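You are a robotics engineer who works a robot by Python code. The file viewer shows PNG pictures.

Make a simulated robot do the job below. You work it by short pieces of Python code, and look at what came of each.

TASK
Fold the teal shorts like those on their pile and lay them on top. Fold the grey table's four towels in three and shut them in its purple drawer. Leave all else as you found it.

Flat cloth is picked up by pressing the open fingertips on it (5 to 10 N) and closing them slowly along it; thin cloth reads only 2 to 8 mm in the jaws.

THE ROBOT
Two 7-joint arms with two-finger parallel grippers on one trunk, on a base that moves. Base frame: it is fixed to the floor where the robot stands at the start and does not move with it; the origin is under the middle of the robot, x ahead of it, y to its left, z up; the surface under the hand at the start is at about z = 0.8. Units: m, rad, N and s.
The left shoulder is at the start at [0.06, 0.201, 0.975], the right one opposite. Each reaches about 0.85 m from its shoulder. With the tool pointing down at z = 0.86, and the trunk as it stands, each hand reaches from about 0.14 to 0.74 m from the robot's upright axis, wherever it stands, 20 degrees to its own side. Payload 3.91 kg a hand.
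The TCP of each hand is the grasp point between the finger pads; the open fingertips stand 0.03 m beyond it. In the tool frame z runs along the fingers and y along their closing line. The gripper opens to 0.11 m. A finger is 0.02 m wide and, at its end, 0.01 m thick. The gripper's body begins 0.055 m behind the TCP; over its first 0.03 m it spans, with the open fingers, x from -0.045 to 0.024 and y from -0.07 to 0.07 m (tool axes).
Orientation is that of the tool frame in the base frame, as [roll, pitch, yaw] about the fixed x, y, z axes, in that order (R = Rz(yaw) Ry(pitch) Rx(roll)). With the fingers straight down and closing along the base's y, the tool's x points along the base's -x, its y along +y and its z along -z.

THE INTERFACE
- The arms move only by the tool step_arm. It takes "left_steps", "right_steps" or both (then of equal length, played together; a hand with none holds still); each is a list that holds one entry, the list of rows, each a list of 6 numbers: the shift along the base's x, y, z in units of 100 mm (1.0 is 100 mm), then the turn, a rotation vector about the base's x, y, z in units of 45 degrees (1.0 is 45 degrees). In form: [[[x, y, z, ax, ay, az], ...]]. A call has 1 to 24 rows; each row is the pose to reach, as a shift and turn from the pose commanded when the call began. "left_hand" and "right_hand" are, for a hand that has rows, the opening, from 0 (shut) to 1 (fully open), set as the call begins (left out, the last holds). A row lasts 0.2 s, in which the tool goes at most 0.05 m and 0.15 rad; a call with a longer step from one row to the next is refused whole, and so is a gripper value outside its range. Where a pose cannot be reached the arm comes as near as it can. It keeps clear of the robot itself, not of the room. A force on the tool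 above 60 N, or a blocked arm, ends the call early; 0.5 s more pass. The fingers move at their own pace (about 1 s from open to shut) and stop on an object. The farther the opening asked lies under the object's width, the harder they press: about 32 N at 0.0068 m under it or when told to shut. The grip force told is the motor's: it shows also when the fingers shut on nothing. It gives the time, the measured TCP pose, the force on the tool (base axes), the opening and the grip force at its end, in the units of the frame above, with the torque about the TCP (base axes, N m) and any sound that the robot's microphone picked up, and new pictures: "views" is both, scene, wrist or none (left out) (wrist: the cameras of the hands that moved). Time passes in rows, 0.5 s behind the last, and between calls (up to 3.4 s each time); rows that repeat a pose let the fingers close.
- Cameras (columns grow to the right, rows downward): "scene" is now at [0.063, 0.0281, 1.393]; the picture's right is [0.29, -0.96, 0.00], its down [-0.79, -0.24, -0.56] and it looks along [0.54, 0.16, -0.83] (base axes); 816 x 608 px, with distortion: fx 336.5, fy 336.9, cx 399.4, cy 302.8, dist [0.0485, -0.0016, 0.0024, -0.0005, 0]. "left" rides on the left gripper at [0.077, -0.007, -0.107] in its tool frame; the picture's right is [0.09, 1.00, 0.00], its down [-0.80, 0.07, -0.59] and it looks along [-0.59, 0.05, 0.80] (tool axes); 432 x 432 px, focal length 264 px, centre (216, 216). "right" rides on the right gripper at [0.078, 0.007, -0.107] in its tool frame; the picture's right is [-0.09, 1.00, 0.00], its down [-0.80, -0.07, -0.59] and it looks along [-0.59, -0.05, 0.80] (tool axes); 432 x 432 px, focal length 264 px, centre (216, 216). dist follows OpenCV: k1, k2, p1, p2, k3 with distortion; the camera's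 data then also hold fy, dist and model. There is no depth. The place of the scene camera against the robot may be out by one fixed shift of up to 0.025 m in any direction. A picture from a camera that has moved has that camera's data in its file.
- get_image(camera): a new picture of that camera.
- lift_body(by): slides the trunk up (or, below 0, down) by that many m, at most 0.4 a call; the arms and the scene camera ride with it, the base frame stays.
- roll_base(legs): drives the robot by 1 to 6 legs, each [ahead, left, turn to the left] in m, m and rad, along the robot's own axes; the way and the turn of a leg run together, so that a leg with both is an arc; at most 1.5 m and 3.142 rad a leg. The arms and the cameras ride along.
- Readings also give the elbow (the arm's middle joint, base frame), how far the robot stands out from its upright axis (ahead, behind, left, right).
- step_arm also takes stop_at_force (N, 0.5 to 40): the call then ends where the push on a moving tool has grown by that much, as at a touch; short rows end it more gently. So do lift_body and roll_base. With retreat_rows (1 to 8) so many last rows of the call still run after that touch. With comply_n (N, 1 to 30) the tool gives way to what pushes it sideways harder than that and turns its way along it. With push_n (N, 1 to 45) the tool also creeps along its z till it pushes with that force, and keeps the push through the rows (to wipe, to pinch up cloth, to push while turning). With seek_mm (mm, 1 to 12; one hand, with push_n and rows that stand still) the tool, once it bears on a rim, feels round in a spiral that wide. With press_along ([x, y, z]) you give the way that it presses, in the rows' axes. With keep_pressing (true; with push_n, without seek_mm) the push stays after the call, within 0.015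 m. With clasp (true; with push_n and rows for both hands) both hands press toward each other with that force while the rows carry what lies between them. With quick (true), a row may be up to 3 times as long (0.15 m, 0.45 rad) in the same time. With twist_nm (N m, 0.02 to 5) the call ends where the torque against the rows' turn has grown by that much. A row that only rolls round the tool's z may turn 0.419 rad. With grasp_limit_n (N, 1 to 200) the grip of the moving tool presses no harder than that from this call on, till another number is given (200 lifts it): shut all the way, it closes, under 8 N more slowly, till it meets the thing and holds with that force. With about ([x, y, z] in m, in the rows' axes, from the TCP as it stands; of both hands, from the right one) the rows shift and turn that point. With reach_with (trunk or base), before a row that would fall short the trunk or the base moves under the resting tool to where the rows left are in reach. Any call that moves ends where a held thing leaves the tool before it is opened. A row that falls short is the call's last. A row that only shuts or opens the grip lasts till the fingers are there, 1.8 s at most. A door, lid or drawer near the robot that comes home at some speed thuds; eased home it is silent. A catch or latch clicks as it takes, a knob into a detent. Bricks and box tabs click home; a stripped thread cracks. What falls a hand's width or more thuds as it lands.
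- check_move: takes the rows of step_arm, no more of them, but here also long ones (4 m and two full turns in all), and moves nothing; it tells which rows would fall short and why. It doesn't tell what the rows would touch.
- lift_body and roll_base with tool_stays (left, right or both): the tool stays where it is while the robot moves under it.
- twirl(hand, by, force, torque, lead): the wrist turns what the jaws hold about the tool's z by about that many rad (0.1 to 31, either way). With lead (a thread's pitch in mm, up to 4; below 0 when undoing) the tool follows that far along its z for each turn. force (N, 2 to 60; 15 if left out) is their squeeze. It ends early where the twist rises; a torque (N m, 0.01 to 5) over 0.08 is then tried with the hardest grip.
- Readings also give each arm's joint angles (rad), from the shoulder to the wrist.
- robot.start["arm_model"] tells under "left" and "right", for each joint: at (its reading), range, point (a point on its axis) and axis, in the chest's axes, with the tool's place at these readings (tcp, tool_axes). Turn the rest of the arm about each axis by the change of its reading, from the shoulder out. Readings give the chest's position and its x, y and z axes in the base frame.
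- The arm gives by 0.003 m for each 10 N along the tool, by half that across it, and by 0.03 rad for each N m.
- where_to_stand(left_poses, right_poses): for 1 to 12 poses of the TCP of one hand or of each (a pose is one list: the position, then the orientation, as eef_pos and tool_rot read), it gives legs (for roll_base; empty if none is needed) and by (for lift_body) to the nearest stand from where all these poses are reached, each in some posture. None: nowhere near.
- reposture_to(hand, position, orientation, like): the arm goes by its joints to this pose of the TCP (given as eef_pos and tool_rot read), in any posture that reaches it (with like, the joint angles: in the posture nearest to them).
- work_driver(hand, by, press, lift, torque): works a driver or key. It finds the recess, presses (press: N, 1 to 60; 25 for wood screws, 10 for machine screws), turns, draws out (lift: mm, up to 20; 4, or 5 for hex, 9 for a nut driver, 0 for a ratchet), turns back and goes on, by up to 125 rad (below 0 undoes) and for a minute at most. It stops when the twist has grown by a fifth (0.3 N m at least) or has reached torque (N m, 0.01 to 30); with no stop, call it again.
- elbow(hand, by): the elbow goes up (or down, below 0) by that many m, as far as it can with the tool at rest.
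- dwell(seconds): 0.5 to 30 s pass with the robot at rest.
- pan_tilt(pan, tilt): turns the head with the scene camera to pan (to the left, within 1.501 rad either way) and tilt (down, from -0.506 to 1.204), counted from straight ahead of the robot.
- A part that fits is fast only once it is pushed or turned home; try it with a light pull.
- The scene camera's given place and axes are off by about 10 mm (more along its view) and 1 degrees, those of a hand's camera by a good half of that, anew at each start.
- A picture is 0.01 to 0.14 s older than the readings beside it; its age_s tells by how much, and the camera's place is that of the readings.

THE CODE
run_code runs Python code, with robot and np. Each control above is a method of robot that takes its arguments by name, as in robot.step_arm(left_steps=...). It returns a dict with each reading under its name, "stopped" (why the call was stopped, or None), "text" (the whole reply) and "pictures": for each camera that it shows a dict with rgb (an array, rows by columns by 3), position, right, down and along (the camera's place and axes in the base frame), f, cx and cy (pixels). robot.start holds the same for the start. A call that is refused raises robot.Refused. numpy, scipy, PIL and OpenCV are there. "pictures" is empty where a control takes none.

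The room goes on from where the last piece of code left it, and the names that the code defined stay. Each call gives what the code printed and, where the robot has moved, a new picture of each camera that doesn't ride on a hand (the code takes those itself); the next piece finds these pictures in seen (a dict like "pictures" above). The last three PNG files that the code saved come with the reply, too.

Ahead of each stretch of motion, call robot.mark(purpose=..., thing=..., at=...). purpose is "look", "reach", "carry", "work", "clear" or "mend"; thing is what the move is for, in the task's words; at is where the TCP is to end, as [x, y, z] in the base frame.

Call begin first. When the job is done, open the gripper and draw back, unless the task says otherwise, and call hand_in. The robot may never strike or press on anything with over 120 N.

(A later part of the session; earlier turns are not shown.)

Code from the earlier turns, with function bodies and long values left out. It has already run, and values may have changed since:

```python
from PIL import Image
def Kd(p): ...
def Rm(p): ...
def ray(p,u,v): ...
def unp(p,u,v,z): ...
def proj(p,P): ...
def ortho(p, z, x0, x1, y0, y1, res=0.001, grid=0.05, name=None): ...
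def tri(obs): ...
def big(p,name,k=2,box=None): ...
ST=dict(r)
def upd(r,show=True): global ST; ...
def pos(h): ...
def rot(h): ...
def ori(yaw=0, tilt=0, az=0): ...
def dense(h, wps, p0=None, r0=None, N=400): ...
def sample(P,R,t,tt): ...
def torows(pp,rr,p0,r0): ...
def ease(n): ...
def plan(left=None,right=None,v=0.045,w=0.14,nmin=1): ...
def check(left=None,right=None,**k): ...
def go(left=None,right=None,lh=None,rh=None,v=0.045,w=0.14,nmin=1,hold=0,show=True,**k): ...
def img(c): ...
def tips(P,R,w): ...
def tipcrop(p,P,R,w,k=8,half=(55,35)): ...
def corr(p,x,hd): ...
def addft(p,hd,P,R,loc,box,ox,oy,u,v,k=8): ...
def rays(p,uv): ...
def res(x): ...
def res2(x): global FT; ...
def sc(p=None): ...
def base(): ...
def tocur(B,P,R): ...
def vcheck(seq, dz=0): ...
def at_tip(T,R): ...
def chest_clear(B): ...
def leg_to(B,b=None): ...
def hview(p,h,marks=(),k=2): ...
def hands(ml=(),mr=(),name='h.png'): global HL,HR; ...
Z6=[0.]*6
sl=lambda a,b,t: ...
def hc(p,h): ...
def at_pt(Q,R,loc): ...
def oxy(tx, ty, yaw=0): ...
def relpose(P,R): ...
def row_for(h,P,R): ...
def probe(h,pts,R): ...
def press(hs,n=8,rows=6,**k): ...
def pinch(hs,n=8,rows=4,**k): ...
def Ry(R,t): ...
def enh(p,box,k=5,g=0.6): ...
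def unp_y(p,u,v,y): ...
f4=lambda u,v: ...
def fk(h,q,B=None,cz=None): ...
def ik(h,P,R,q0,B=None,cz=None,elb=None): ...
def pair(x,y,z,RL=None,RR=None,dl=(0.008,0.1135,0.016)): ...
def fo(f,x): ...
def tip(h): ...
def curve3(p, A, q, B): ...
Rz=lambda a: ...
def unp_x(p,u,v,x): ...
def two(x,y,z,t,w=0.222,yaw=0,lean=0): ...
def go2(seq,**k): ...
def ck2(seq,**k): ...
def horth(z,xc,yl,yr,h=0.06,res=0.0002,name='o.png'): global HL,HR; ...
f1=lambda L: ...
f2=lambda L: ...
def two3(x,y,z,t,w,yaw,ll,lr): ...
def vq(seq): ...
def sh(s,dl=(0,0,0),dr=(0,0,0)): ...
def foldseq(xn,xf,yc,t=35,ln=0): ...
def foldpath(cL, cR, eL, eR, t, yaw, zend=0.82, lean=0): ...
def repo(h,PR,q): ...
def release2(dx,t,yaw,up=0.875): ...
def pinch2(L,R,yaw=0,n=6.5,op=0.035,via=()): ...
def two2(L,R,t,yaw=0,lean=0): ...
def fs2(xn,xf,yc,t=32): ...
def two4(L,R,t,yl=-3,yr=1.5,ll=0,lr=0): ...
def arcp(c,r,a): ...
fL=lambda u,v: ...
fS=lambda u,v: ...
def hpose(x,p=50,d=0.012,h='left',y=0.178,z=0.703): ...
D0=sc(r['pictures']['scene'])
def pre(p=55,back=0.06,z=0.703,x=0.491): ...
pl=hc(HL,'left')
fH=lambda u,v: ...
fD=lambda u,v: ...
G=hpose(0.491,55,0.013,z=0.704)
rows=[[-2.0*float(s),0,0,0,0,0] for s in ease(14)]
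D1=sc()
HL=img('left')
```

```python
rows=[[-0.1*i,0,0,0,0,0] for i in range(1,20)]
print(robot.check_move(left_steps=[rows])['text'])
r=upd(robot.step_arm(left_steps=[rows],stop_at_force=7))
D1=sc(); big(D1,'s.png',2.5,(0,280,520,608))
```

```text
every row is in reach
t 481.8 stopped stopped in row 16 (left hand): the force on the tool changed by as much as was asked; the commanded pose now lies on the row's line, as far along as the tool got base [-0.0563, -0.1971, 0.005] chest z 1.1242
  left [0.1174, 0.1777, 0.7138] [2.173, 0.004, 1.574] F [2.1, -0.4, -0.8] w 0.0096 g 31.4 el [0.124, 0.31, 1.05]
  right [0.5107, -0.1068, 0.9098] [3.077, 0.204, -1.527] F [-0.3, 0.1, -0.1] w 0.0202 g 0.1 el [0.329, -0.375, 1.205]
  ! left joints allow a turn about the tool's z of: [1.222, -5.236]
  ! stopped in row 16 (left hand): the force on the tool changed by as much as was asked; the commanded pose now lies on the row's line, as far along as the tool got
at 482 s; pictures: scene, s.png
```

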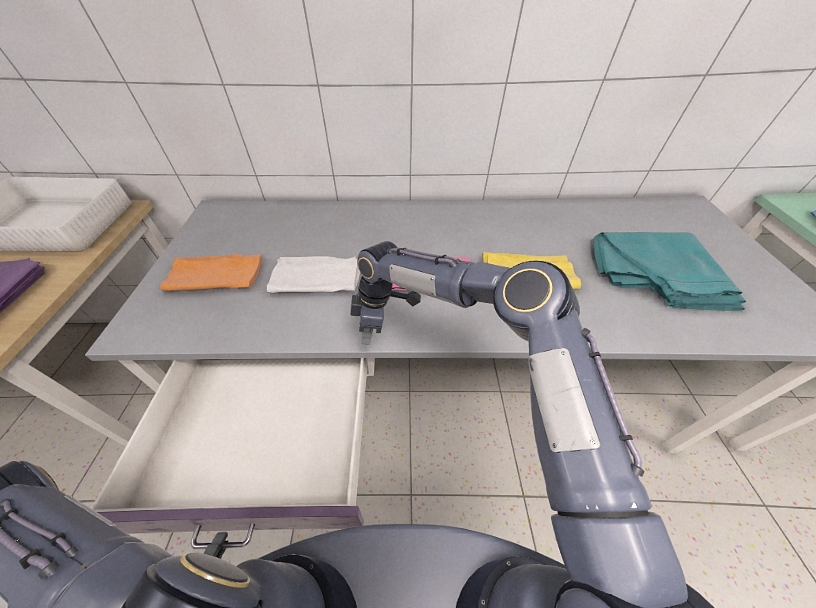

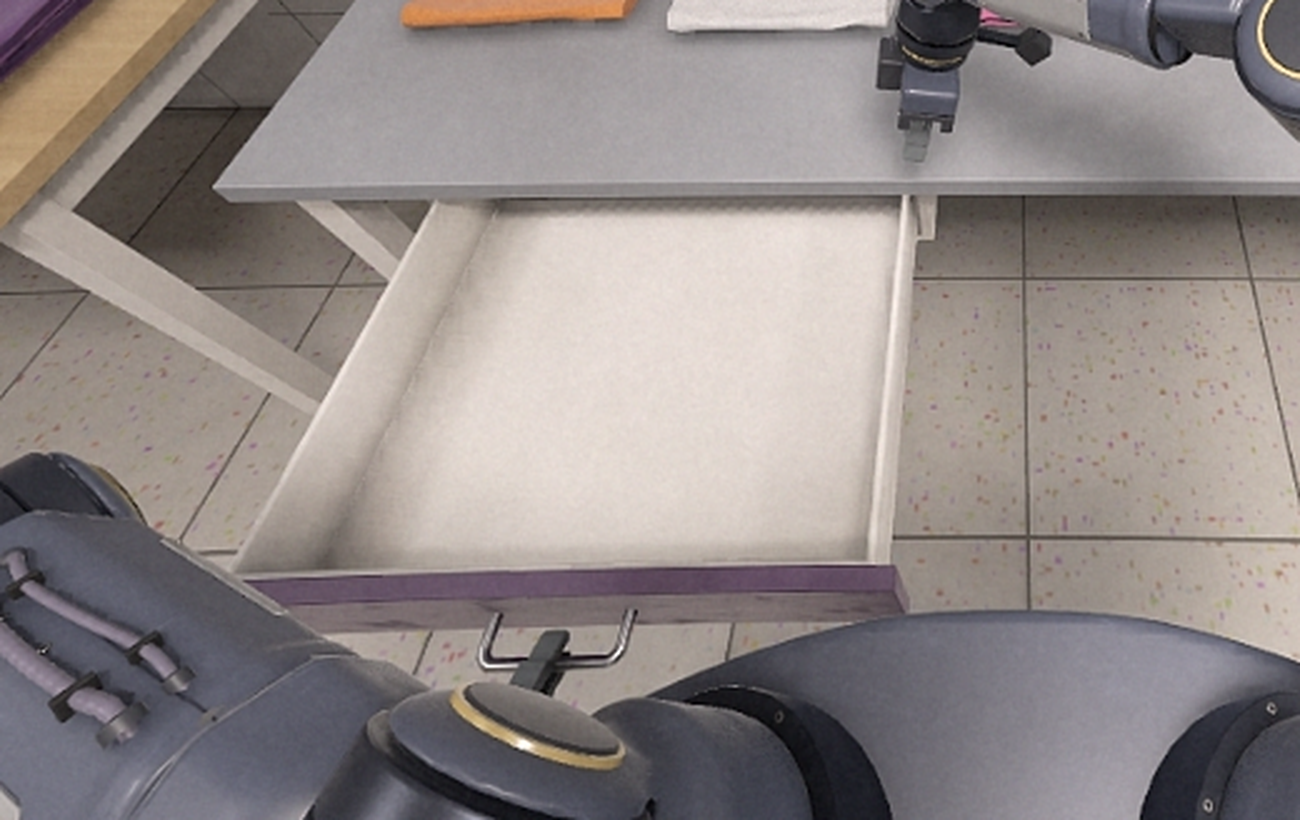

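```python
Image.fromarray(enh(D1,(80,345,390,545),5,1.3)).save('c.png')
ortho(D1,0.755,0.1,0.6,-0.15,0.52,0.0005,0.05,'o.png');
```

```text
at 482 s; pictures: c.png, o.png
```

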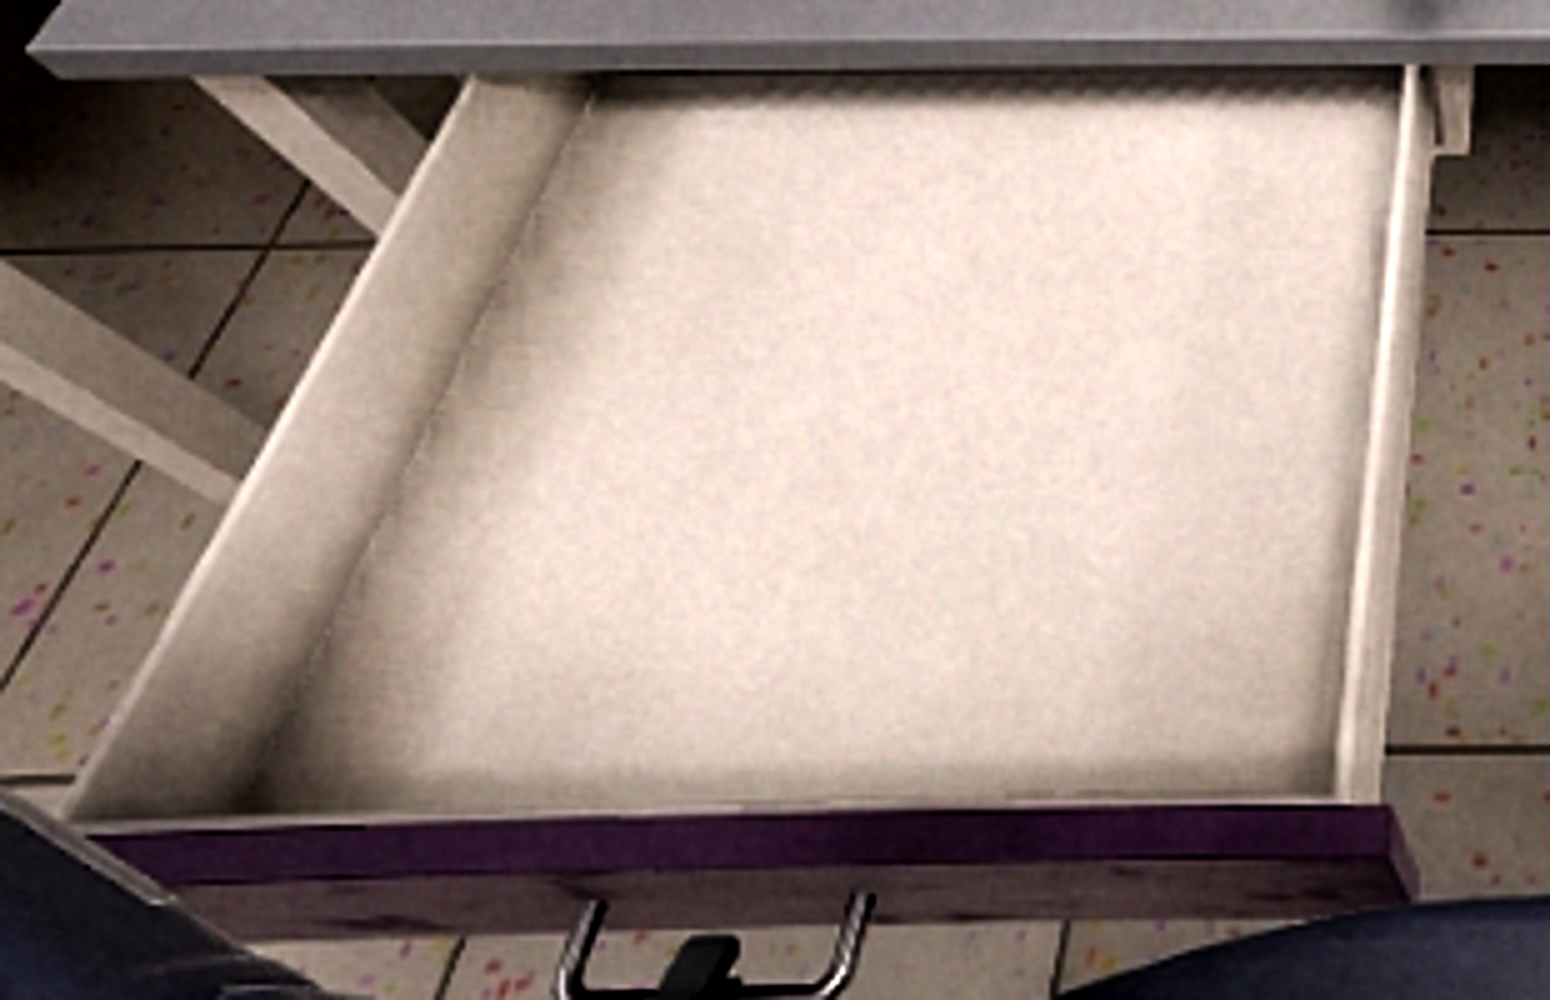

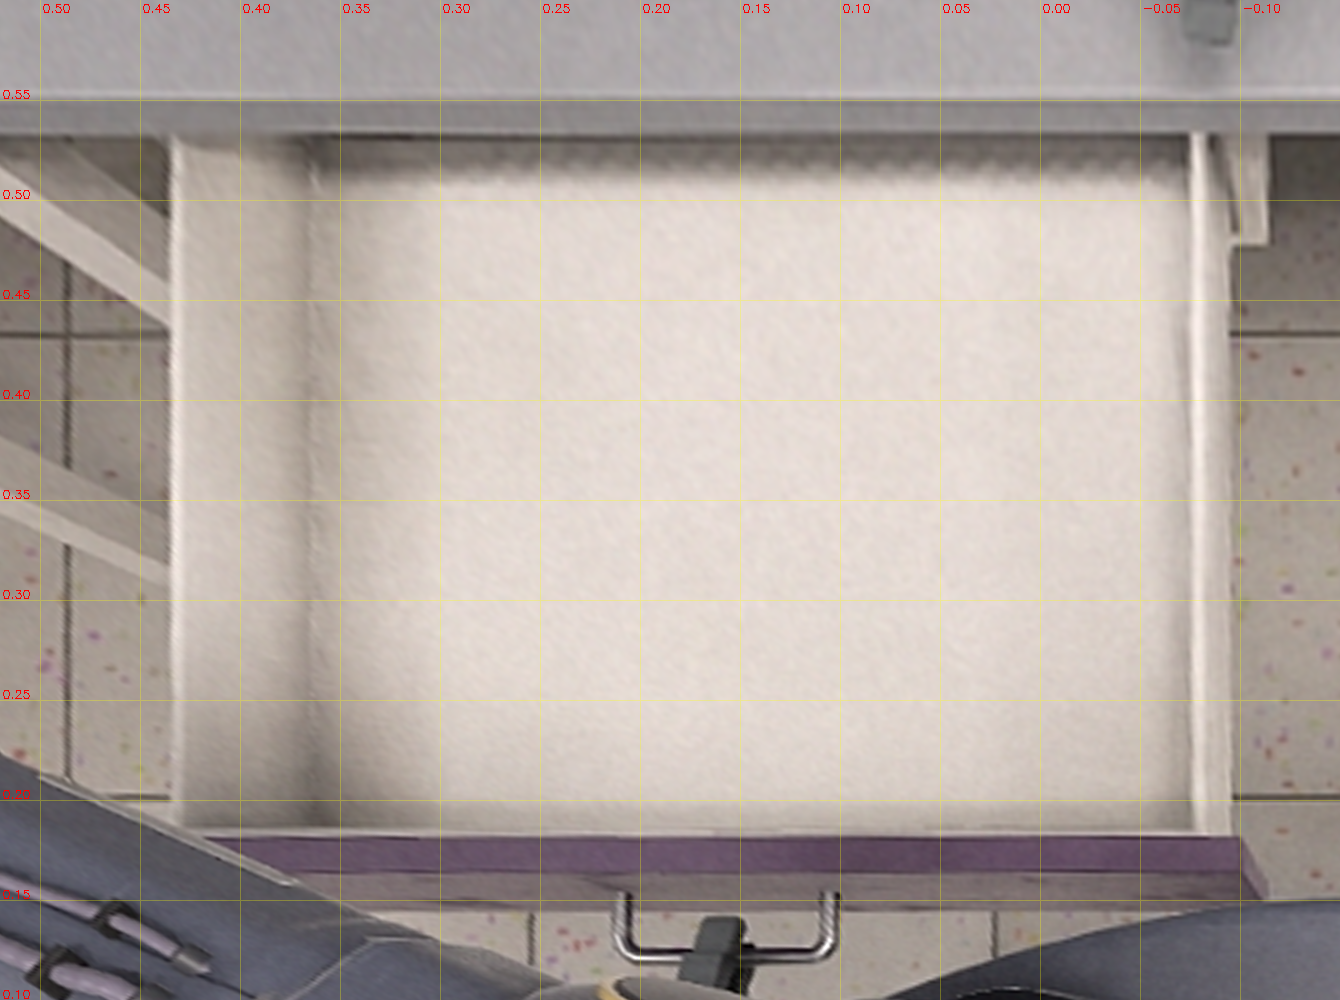

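```python
def ends(x,y,z,w,lean=0,yaw=0,t=0):
    # both hands closing along y; lean>0: wrists outward, fingers pointing inward
    d=Rz(yaw).apply([0,w/2,0]); c=np.array([x,y,z])
    return at_tip(c+d,Rz(yaw)*oxy(t,-lean,0)),at_tip(c-d,Rz(yaw)*oxy(t,lean,0))
b=base()
def wts(pair):
    f=lambda s:[float(v) for v in np.r_[s[0],s[1].as_euler('xyz')]]
    return robot.where_to_stand(left_poses=[f(pair[0])],right_poses=[f(pair[1])])['text'].replace('\n',' ')
B=[0.2,-0.275,0]
up=(tocur([b[0],b[1],b[2]],[0.2,0.17,0.9],Ry(oxy(0,0,-90),40)))
pre_=[(b,(np.array([0.09,0.178,0.76]),rot('left')),None),(b,(np.array([0.3,0.15,0.92]),Ry(oxy(0,0,-60),20)),None)]
for w in(0.2,0.18,0.17,0.16,0.15,0.14):
    print(w,vq(pre_+[(B,)+ends(0.82,-0.275,0.88,0.22),(B,)+ends(0.82,-0.275,0.81,w)]))
for xr in (0.64,0.66,0.68):
    print(xr,vq(pre_+[(B,)+ends(0.82,-0.275,0.88,0.22),(B,)+ends(0.2+xr,-0.275,0.81,0.18)]))
for xr in (0.4,0.36,0.33,0.30):
    print(xr,vq(pre_+[(B,)+ends(0.82,-0.275,0.88,0.22),(B,)+ends(0.2+xr,-0.275,0.86,0.18),(B,)+ends(0.2+xr,-0.275,0.68,0.18)]))
```

```text
0.2 every row is in reach
0.18 every row is in reach
0.17 every row is in reach
0.16 every row is in reach
0.15 every row is in reach
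0.14 every row is in reach
0.64 every row is in reach
0.66 every row is in reach
0.68 every row is in reach
0.4 every row is in reach
0.36 every row is in reach
0.33 every row is in reach
0.3 every row is in reach
at 482 s; pictures: scene
```

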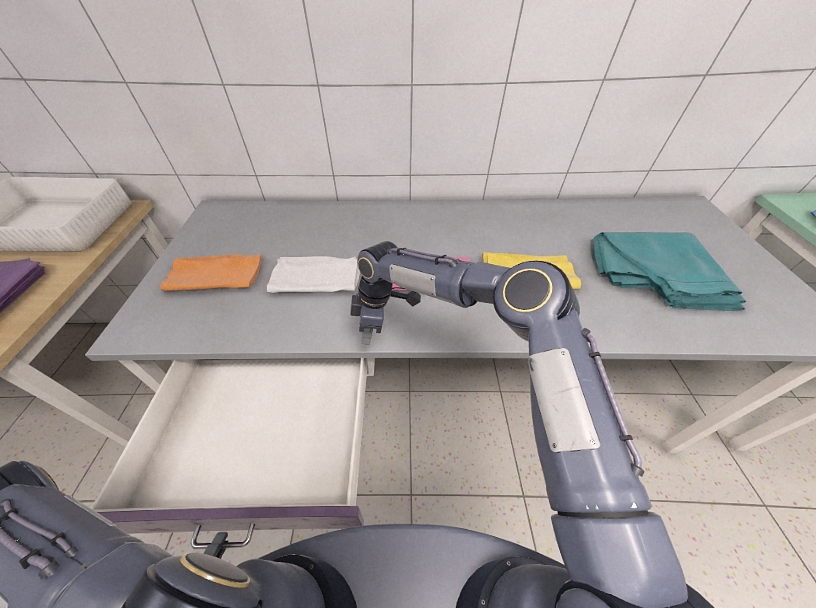

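```python
for w in(0.13,0.12,0.11,0.10,0.06):
    print(w,vq(pre_+[(B,)+ends(0.82,-0.275,0.88,0.22),(B,)+ends(0.82,-0.275,0.81,w)]))
f=rot('left').apply([0,0,1]); P0=pos('left')
U1=(P0-0.03*f,rot('left')); U2=(P0+[-0.025,0.005,0.10],Ry(oxy(0,0,-90),48)); U3=(P0+[0.06,0.0,0.19],Ry(oxy(0,0,-90),38))
check([U1,U2,U3])
q=np.array(ST['left_joint angles'])
for U in(U1,U2,U3):
    q,e,el=ik('left',U[0],U[1],q); print(np.round(q,2),e,el)
RD=ends(b[0]+0.60,b[1],0.88,0.24)
q1,e,el=ik('left',*RD[0],np.array([0.1,0.9,0.3,1.4,-0.8,1.0,0.2])); print(np.round(q1,2),e,el)
for s in np.linspace(0,1,11):
    P,R,pts=fk('left',q+(q1-q)*s); print('  ',round(s,1),np.round(P+R.apply([0,0,.03]),3),np.round(R.apply([0,0,1]),2))
```

```text
0.13 every row is in reach
0.12 every row is in reach
0.11 every row is in reach
0.1 every row is in reach
0.06 every row is in reach
n 8 every row is in reach
[ 1.24  1.45 -0.61  2.06 -1.19 -1.69 -2.03] 5.050622281028576e-09 [0.11126361 0.3165787  1.05382291]
[ 1.09  1.18 -0.78  2.34 -1.26 -1.64 -1.99] 2.1822540367116912e-08 [0.14546698 0.3096252  1.14841481]
[ 0.47  0.63 -0.95  2.56 -1.18 -1.08 -1.59] 1.0338867095860817e-07 [0.17857902 0.18354885 1.35000293]
[ 0.    1.11  0.27  1.13 -0.69  1.07  0.51] 1.993730057502704e-08 [0.30476308 0.0569841  1.2641863 ]
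   0.0 [0.196 0.178 0.88 ] [ 0.62  0.   -0.79]
   0.1 [0.221 0.194 0.845] [ 0.52 -0.03 -0.85]
   0.2 [0.259 0.207 0.818] [ 0.44 -0.02 -0.9 ]
   0.3 [0.307 0.21  0.799] [ 0.38  0.01 -0.93]
   0.4 [0.36  0.201 0.789] [ 0.33  0.04 -0.94]
   0.5 [0.414 0.178 0.787] [ 0.3   0.07 -0.95]
   0.6 [0.462 0.143 0.792] [ 0.26  0.1  -0.96]
   0.7 [0.501 0.096 0.805] [ 0.22  0.1  -0.97]
   0.8 [0.529 0.041 0.824] [ 0.16  0.09 -0.98]
   0.9 [ 0.543 -0.018  0.849] [ 0.09  0.05 -0.99]
   1.0 [ 0.544 -0.077  0.88 ] [ 0. -0. -1.]
at 482 s; pictures: scene
```

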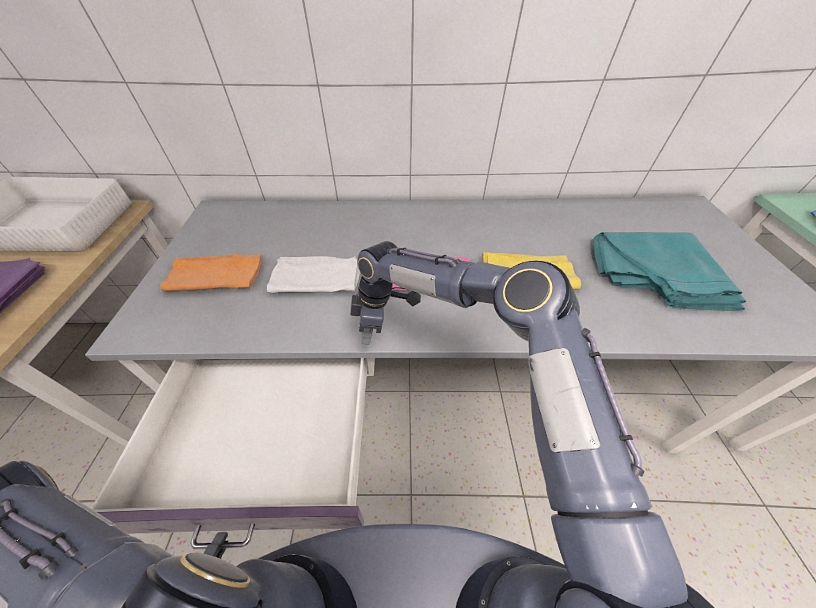

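```python
robot.mark(purpose='clear',thing='purple drawer',at=[0.33,0.15,0.92])
U1=(P0-0.028*f,rot('left')); U2=(P0+[-0.015,0.005,0.095],Ry(oxy(0,0,-90),50)); U3=at_tip([0.21,0.18,0.86],Ry(oxy(0,0,-85),43)); U4=at_tip([0.37,0.14,0.895],Ry(oxy(0,0,-65),34))
RD=ends(b[0]+0.60,b[1],0.885,0.23)
q=np.array(ST['left_joint angles'])
for U in(U1,U2,U3,U4):
    q,e,el=ik('left',U[0],U[1],q); print(np.round(q,2),e,el)
c=check([U1,U2,U3,U4],[RD[1]])
if 'every row' in c['text']:
    upd(robot.step_arm(left_steps=[[Z6]],left_hand=0.034/0.11),False)
    go([U1,U2,U3,U4],[RD[1]],rh=0.06/0.11)
    q=np.array(ST['left_joint angles']);print(q,ST['right_joint angles'])
    q1,e,el=ik('left',*RD[0],np.array(ST['right_joint angles'])); print(np.round(q1,2),e,el)
    for s in np.linspace(0,1,11):
        P,R,pts=fk('left',q+(q1-q)*s); print('  ',round(s,1),np.round(P+R.apply([0,0,.03]),3),np.round(R.apply([0,0,1]),2))
```

```text
[ 1.23  1.45 -0.61  2.06 -1.18 -1.69 -2.03] 4.683688915737929e-09 [0.11224171 0.31617442 1.05356603]
[ 1.1   1.2  -0.74  2.32 -1.24 -1.64 -1.99] 1.9564296646117722e-08 [0.14519537 0.31011089 1.14335298]
[ 0.64  0.75 -0.78  2.51 -1.09 -1.21 -1.62] 6.603946538675476e-08 [0.18687041 0.21841049 1.30937428]
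[ 0.16  0.51 -0.43  2.27 -0.62 -0.35 -1.05] 6.159075011749347e-08 [0.16410706 0.13062312 1.39260105]
n 14 every row is in reach
t 486.4 stopped None base [-0.0562, -0.1971, 0.003] chest z 1.1243
  left [0.353, 0.1399, 0.9199] [2.592, 0.237, 1.936] F [-0.1, 0.2, 0.0] w 0.0336 g 0.0 el [0.175, 0.108, 1.395]
  right [0.5437, -0.313, 0.9153] [3.14, 0.002, -3.142] F [-0.4, 0.4, -0.1] w 0.0602 g 0.0 el [0.302, -0.444, 1.274]
  ! left joints allow a turn about the tool's z of: [3.316, -6.283]
  ! right joints allow a turn about the tool's z of: [3.316, -3.665]
[ 0.028  0.539 -0.592  2.279 -0.754 -0.412 -0.881] [-0.028, 1.093, 0.225, 1.15, -0.637, 1.058, 0.499]
[-0.03  1.1   0.23  1.13 -0.64  1.07  0.5 ] 1.408843029904539e-09 [0.30355468 0.04770014 1.27102419]
   0.0 [0.368 0.139 0.897] [ 0.56 -0.   -0.83]
   0.1 [0.397 0.133 0.885] [ 0.51  0.01 -0.86]
   0.2 [0.425 0.121 0.876] [ 0.46  0.02 -0.89]
   0.3 [0.452 0.105 0.869] [ 0.41  0.03 -0.91]
   0.4 [0.477 0.084 0.865] [ 0.36  0.04 -0.93]
   0.5 [0.498 0.06  0.863] [ 0.31  0.04 -0.95]
   0.6 [0.516 0.033 0.863] [ 0.26  0.05 -0.97]
   0.7 [0.529 0.004 0.865] [ 0.2   0.04 -0.98]
   0.8 [ 0.539 -0.025  0.87 ] [ 0.14  0.04 -0.99]
   0.9 [ 0.543 -0.054  0.876] [ 0.07  0.02 -1.  ]
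   1.0 [ 0.544 -0.082  0.885] [ 0. -0. -1.]
at 486 s; pictures: scene
```

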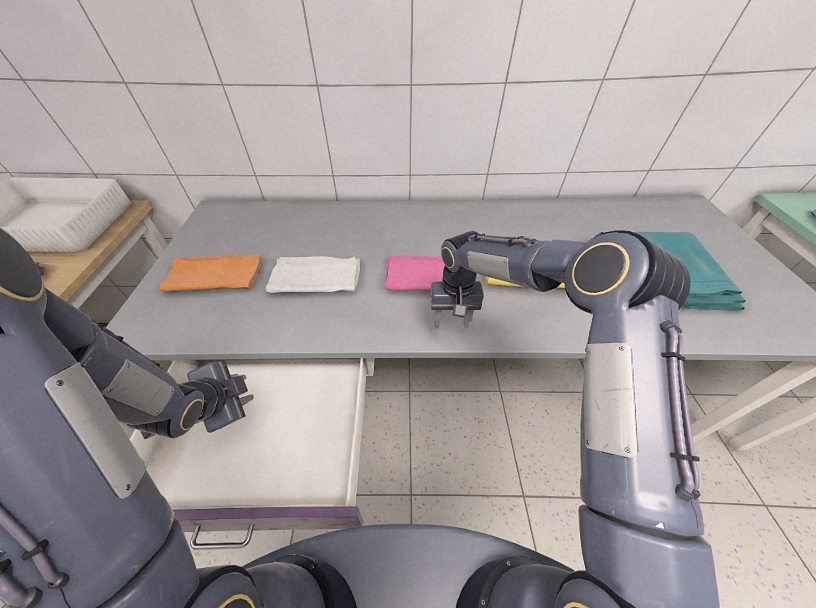

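```python
robot.mark(purpose='reach',thing='pink towel',at=[0.82,-0.19,0.84])
repo('left',RD[0],q1)
r=upd(robot.roll_base(legs=[leg_to([0.215,-0.275,0])]))
E0=sc(r['pictures']['scene'])
hands()
ortho(E0,0.812,0.68,0.96,-0.48,-0.07,0.0003,0.05,'o.png');
```

```text
t 489.0 stopped None base [-0.0562, -0.1971, 0.003] chest z 1.1238
  left [0.5432, -0.0828, 0.9149] [3.138, 0.002, -3.14] F [0.0, 0.4, 0.7] w 0.0336 g 0.0 el [0.301, 0.049, 1.274]
  right [0.5437, -0.3133, 0.9153] [3.14, 0.002, -3.14] F [-0.5, 0.4, -0.5] w 0.0602 g 0.1 el [0.301, -0.445, 1.274]
t 491.4 stopped None base [0.2067, -0.2806, -0.007] chest z 1.1238
  left [0.8087, -0.1644, 0.9144] [3.138, 0.002, 3.138] F [-0.1, 0.4, 0.8] w 0.0336 g 0.1 el [0.567, -0.032, 1.274]
  right [0.808, -0.3953, 0.9148] [3.14, 0.0, 3.138] F [-0.2, 0.2, 0.0] w 0.0602 g 0.0 el [0.565, -0.525, 1.274]
at 491 s; pictures: scene, h.png, o.png
```

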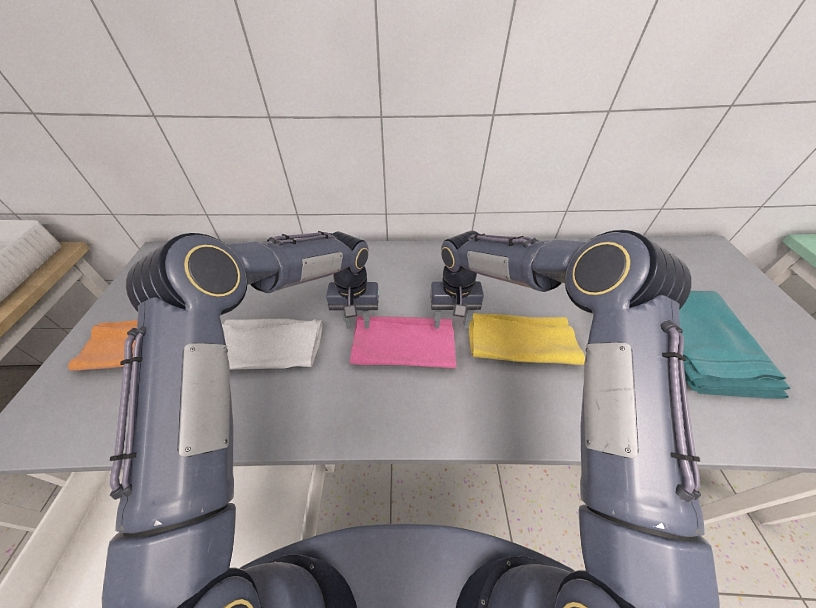

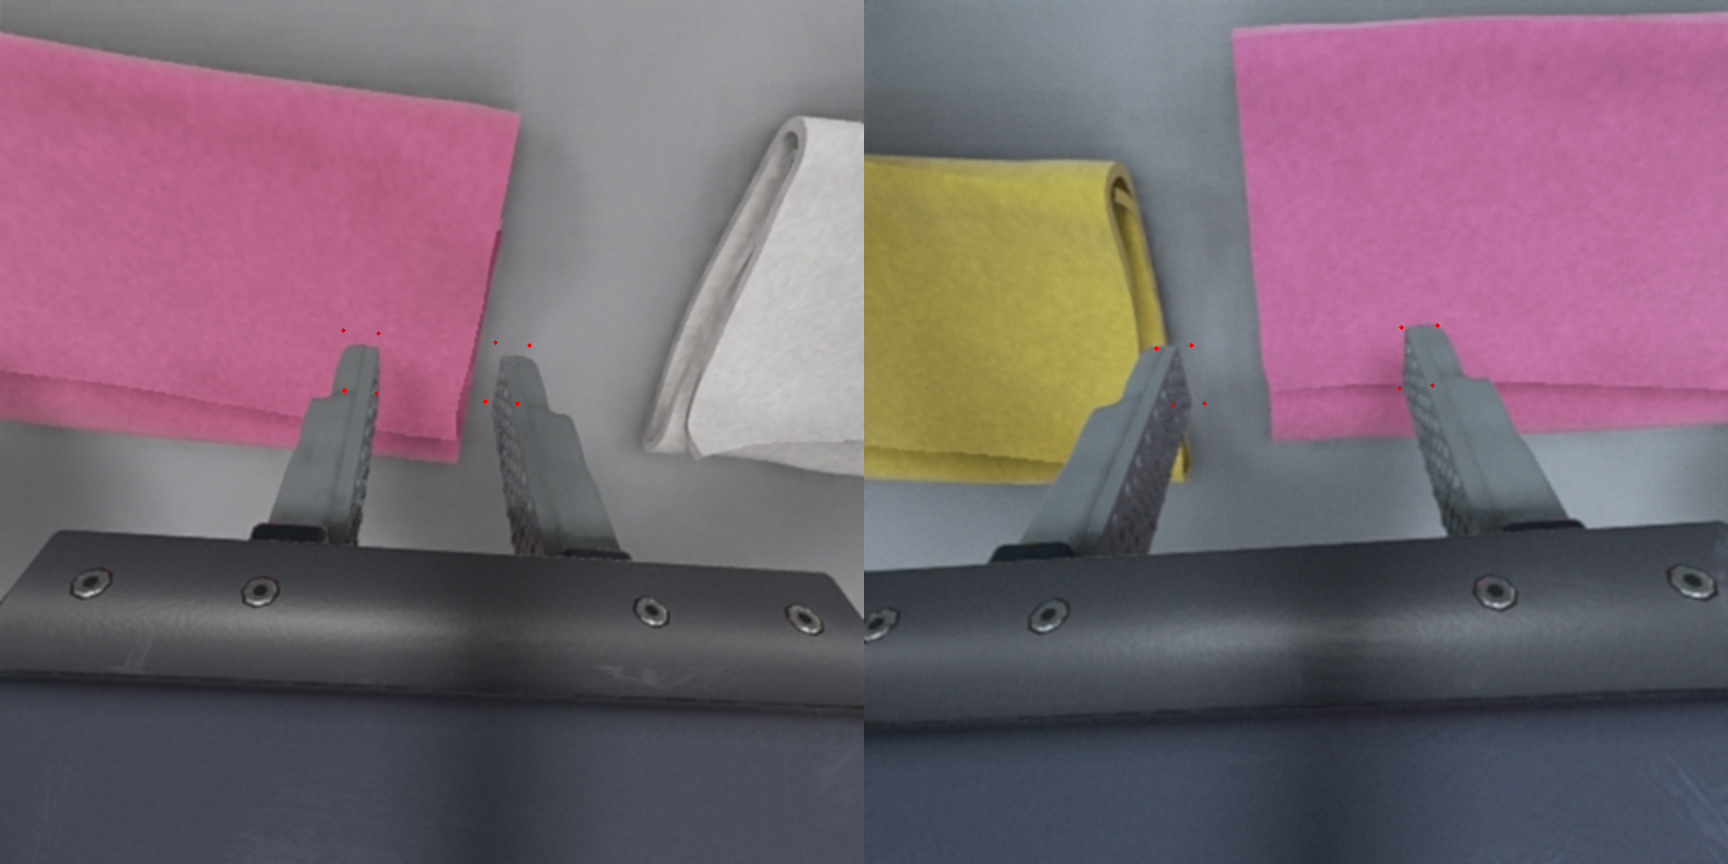

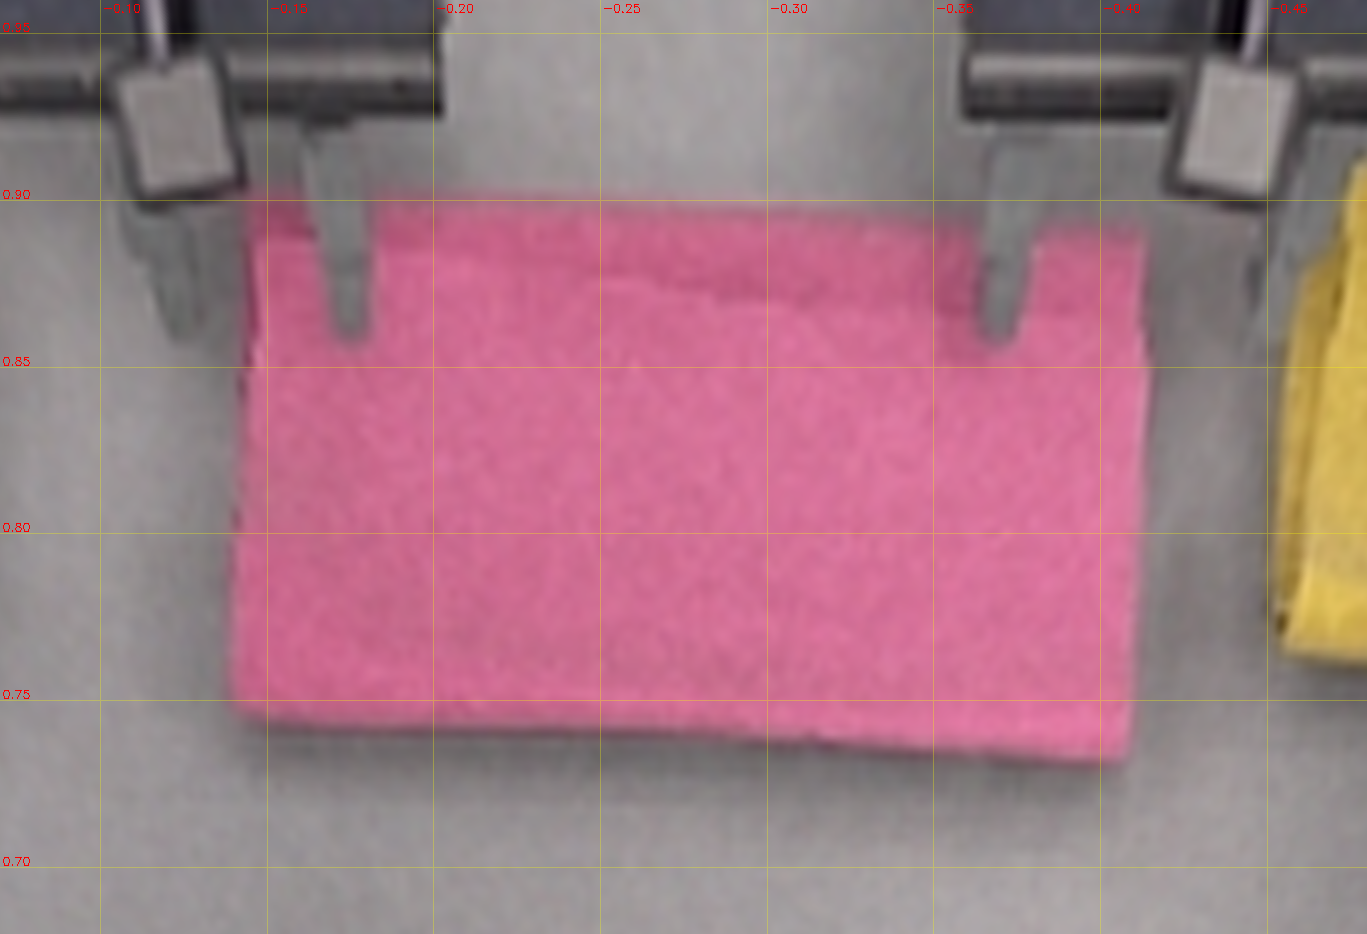

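```python
horth(0.813,0.82,-0.165,-0.395,0.1,0.00025)
```

```text
at 491 s; pictures: o.png
```

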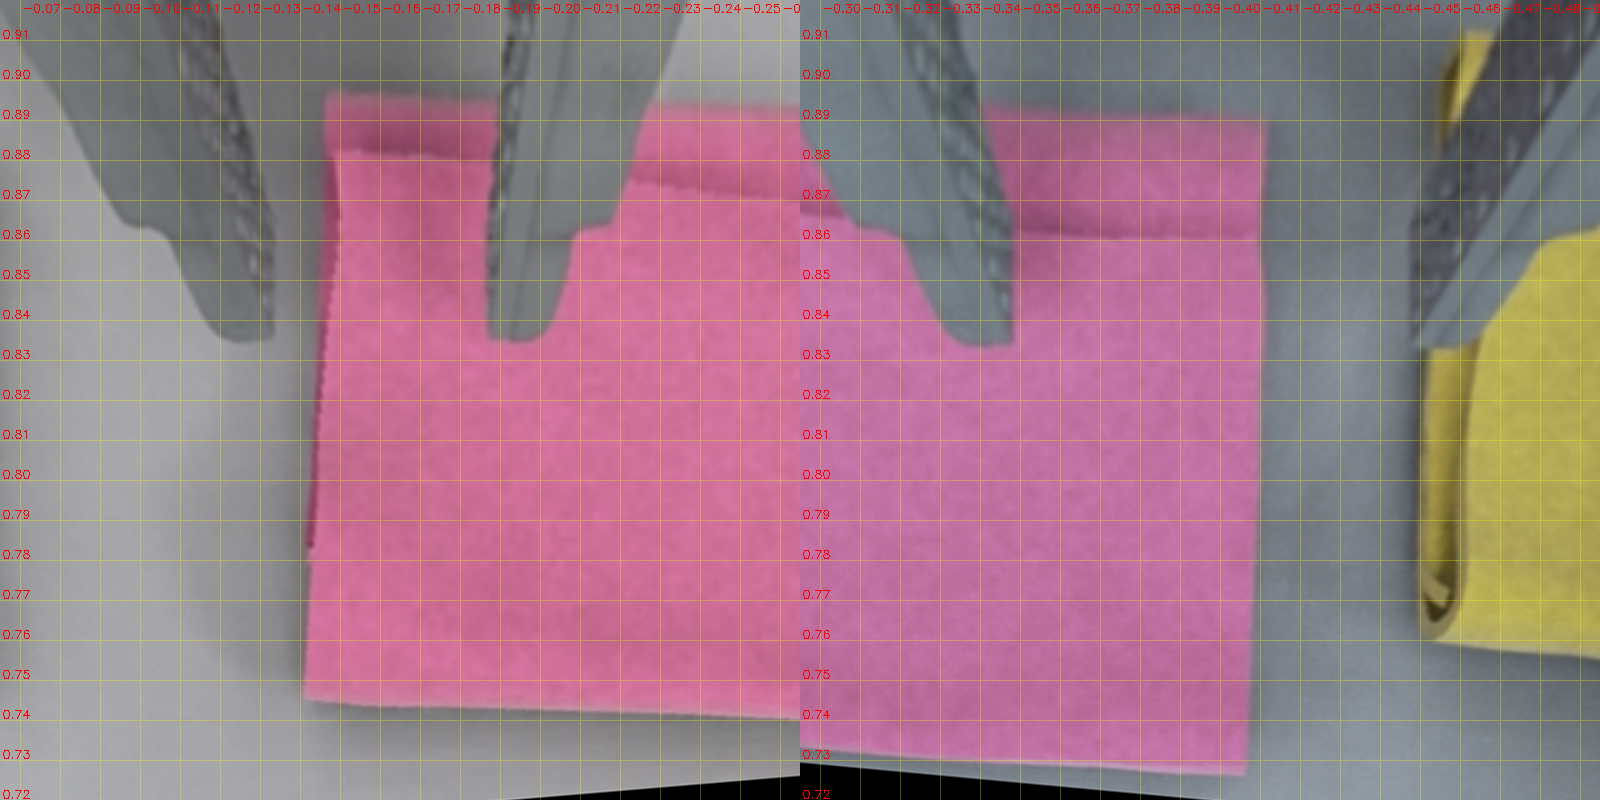

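```python
def ends2(L,R,yaw=0,ll=0,lr=None,t=0):
    lr=ll if lr is None else lr
    return at_tip(L,Rz(yaw)*oxy(t,-ll,0)),at_tip(R,Rz(yaw)*oxy(t,lr,0))
def ft(): return {h:np.r_[ST[h+'_contact_force'],ST[h+'_ft_torque']] for h in('left','right')}
YW=-2.7
s=[ends2([0.819,-0.184,0.845],[0.810,-0.372,0.845],YW),ends2([0.819,-0.186,0.817],[0.810,-0.3695,0.817],YW)]
if ck2(s):
    go2(s,lh=0.06/0.11,v=0.03); F0=ft()
    press(['left','right'],7,4); F1=ft()
    for h in F0: d=F1[h]-F0[h]; print(h,np.round(d,2),'offset y',d[3]/d[2],tip(h))
hands()
```

```text
n 2 every row is in reach
t 493.1 stopped None base [0.2066, -0.2806, -0.007] chest z 1.1238
  left [0.8198, -0.1858, 0.8473] [3.138, -0.002, 3.1] F [0.1, 0.6, 0.8] w 0.0598 g 0.1 el [0.589, -0.056, 1.223]
  right [0.811, -0.3685, 0.8473] [3.14, -0.002, 3.094] F [-0.4, 0.1, -0.3] w 0.0602 g 0.1 el [0.586, -0.499, 1.23]
  ! left joints allow a turn about the tool's z of: [3.665, -3.142]
  ! right joints allow a turn about the tool's z of: [3.142, -3.665]
t 494.4 stopped None base [0.2066, -0.2806, -0.007] chest z 1.1239
  left [0.8195, -0.186, 0.8415] [3.138, -0.002, 3.093] F [-0.3, 0.7, 4.0] w 0.0598 g 0.7 el [0.591, -0.057, 1.219]
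  right [0.8109, -0.3684, 0.8409] [3.138, -0.002, 3.094] F [-1.1, 0.2, 4.3] w 0.0602 g 0.1 el [0.587, -0.498, 1.226]
  ! left joints allow a turn about the tool's z of: [3.665, -3.142]
  ! right joints allow a turn about the tool's z of: [3.142, -3.665]
left [-0.4   0.1   3.2  -0.02 -0.04  0.02] offset y -0.006249999999999997 [ 0.81944531 -0.18588943  0.81150025]
right [-0.7   0.1   4.6   0.05  0.01  0.01] offset y 0.010869565217391306 [ 0.8108452  -0.36828949  0.81090025]
at 494 s; pictures: scene, h.png
```

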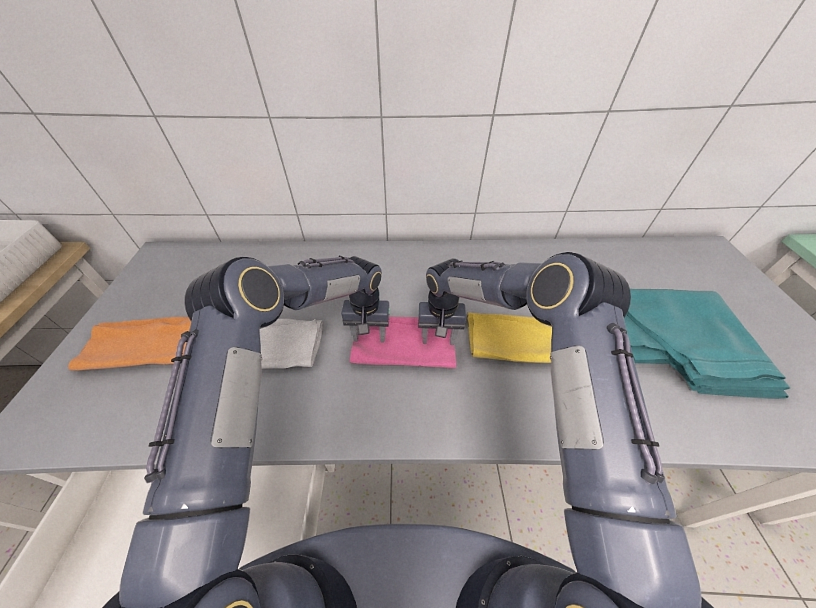

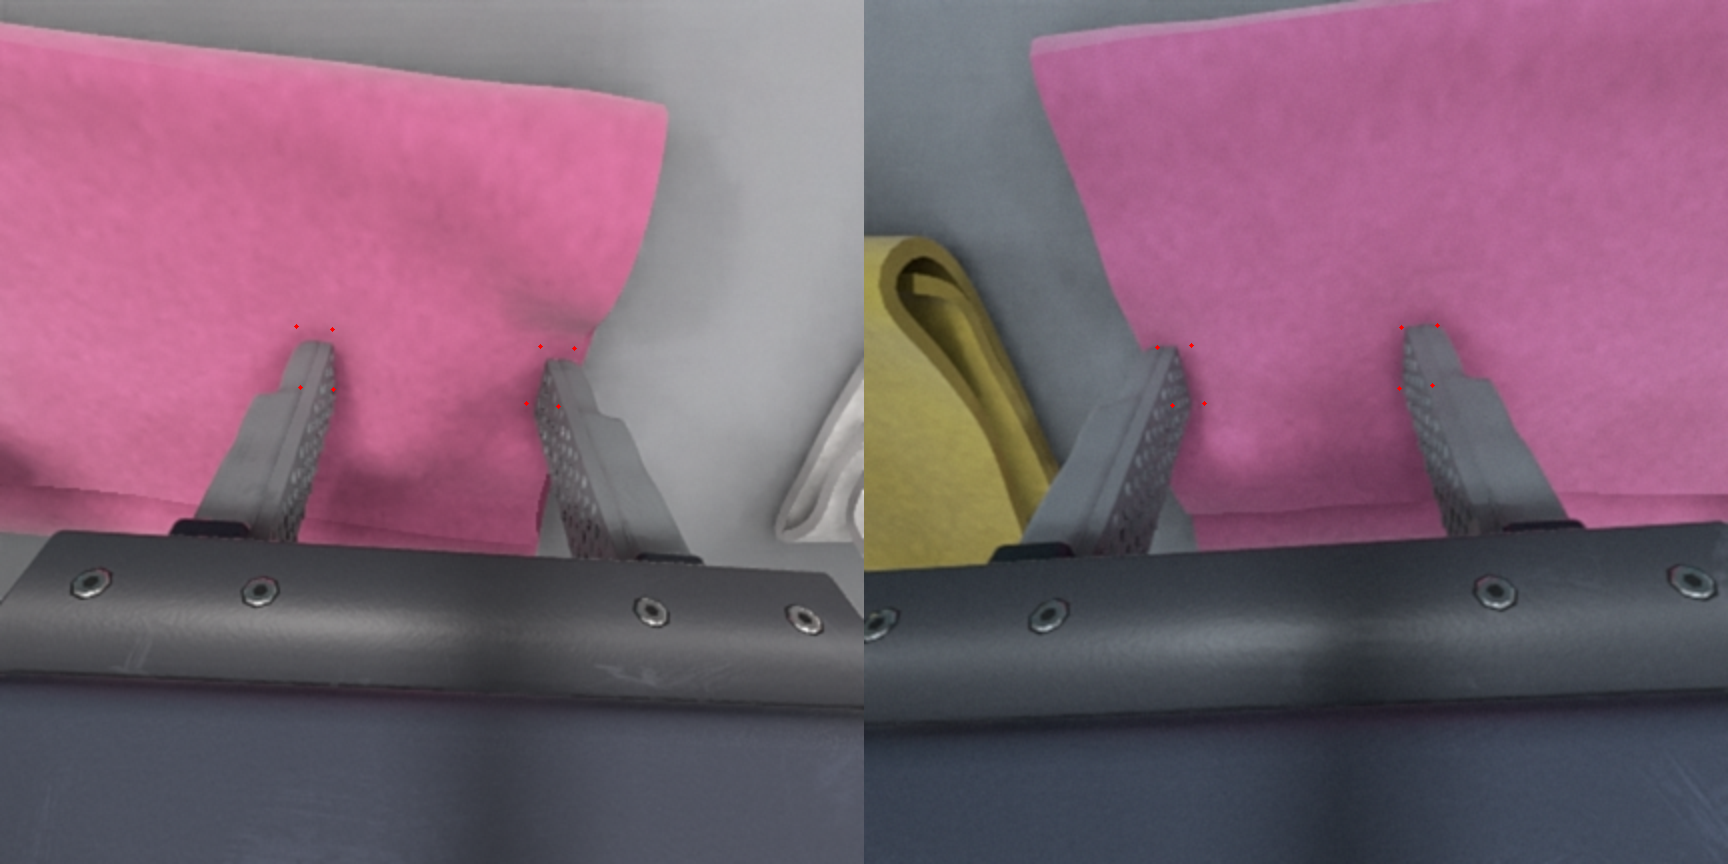

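```python
def gather(yaw,s=0.012,n=8,**k):
    d=Rz(yaw).apply([0,1,0])*s/0.1
    fr=[0.3,0.65,1,1]
    return upd(robot.step_arm(left_steps=[[[*map(float,-d*f),0,0,0] for f in fr]],right_steps=[[[*map(float,d*f),0,0,0] for f in fr]],left_hand=0,right_hand=0,push_n=n,press_along=[0,0,-1],**k))
gather(YW)
hands()
```

```text
t 496.6 stopped None base [0.2066, -0.2806, -0.007] chest z 1.1238
  left [0.8188, -0.2025, 0.8403] [-3.131, 0.005, 3.091] F [-0.4, -7.9, 6.9] w 0.0128 g 29.5 el [0.592, -0.065, 1.217]
  right [0.8115, -0.353, 0.8404] [3.128, 0.005, 3.094] F [0.9, 6.8, 8.8] w 0.0141 g 30.6 el [0.588, -0.489, 1.223]
  ! left joints allow a turn about the tool's z of: [3.665, -3.142]
  ! right joints allow a turn about the tool's z of: [3.142, -3.665]
at 497 s; pictures: scene, h.png
```

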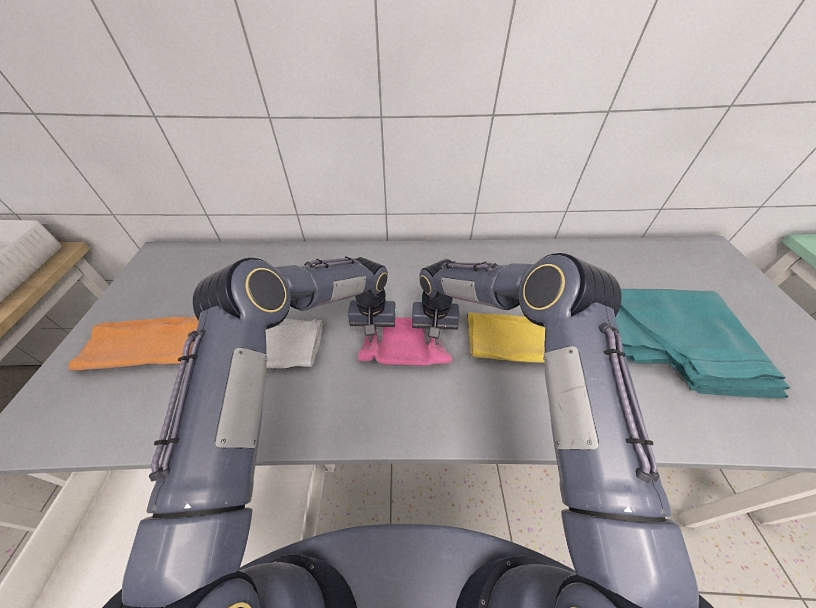

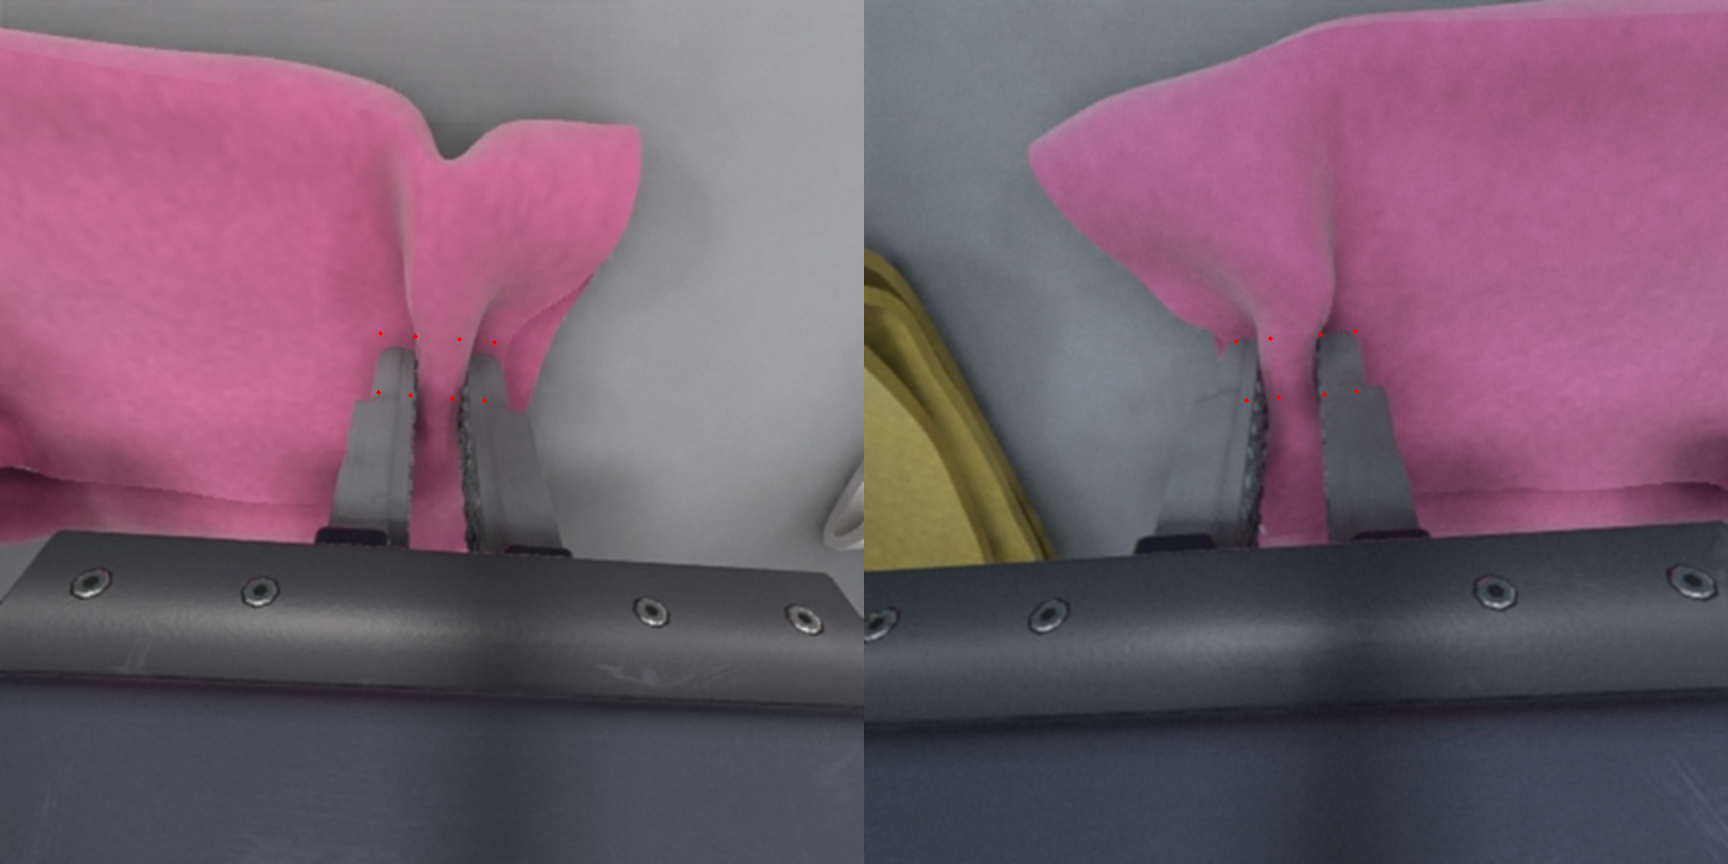

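```python
robot.mark(purpose='carry',thing='pink towel',at=[0.44,0.25,0.71])
c=(tip('left')+tip('right'))/2
s=[ends(c[0],c[1],0.816,0.138,3,YW),ends(c[0],c[1],0.835,0.130,8,YW),ends(c[0]-0.005,c[1],0.875,0.126,13,YW*0.5)]
if ck2(s,v=0.02): go2(s,v=0.02)
print(tip('left'),tip('right'))
hands(); p=sc(); big(p,'s.png',5,(310,260,510,400))
```

```text
n 6 every row is in reach
t 498.3 stopped None base [0.2066, -0.2806, -0.007] chest z 1.1238
  left [0.8117, -0.2035, 0.9013] [-2.925, -0.009, 3.119] F [0.3, 0.7, 0.1] w 0.0112 g 24.7 el [0.575, -0.018, 1.25]
  right [0.8088, -0.3516, 0.8998] [2.927, -0.004, 3.119] F [-0.5, 0.4, -0.7] w 0.0131 g 27.7 el [0.572, -0.537, 1.254]
  ! left joints allow a turn about the tool's z of: [3.665, -3.316]
  ! right joints allow a turn about the tool's z of: [3.316, -3.665]
[ 0.81129073 -0.20993949  0.87200213] [ 0.8088271  -0.3452105   0.87048834]
at 499 s; pictures: scene, h.png, s.png
```

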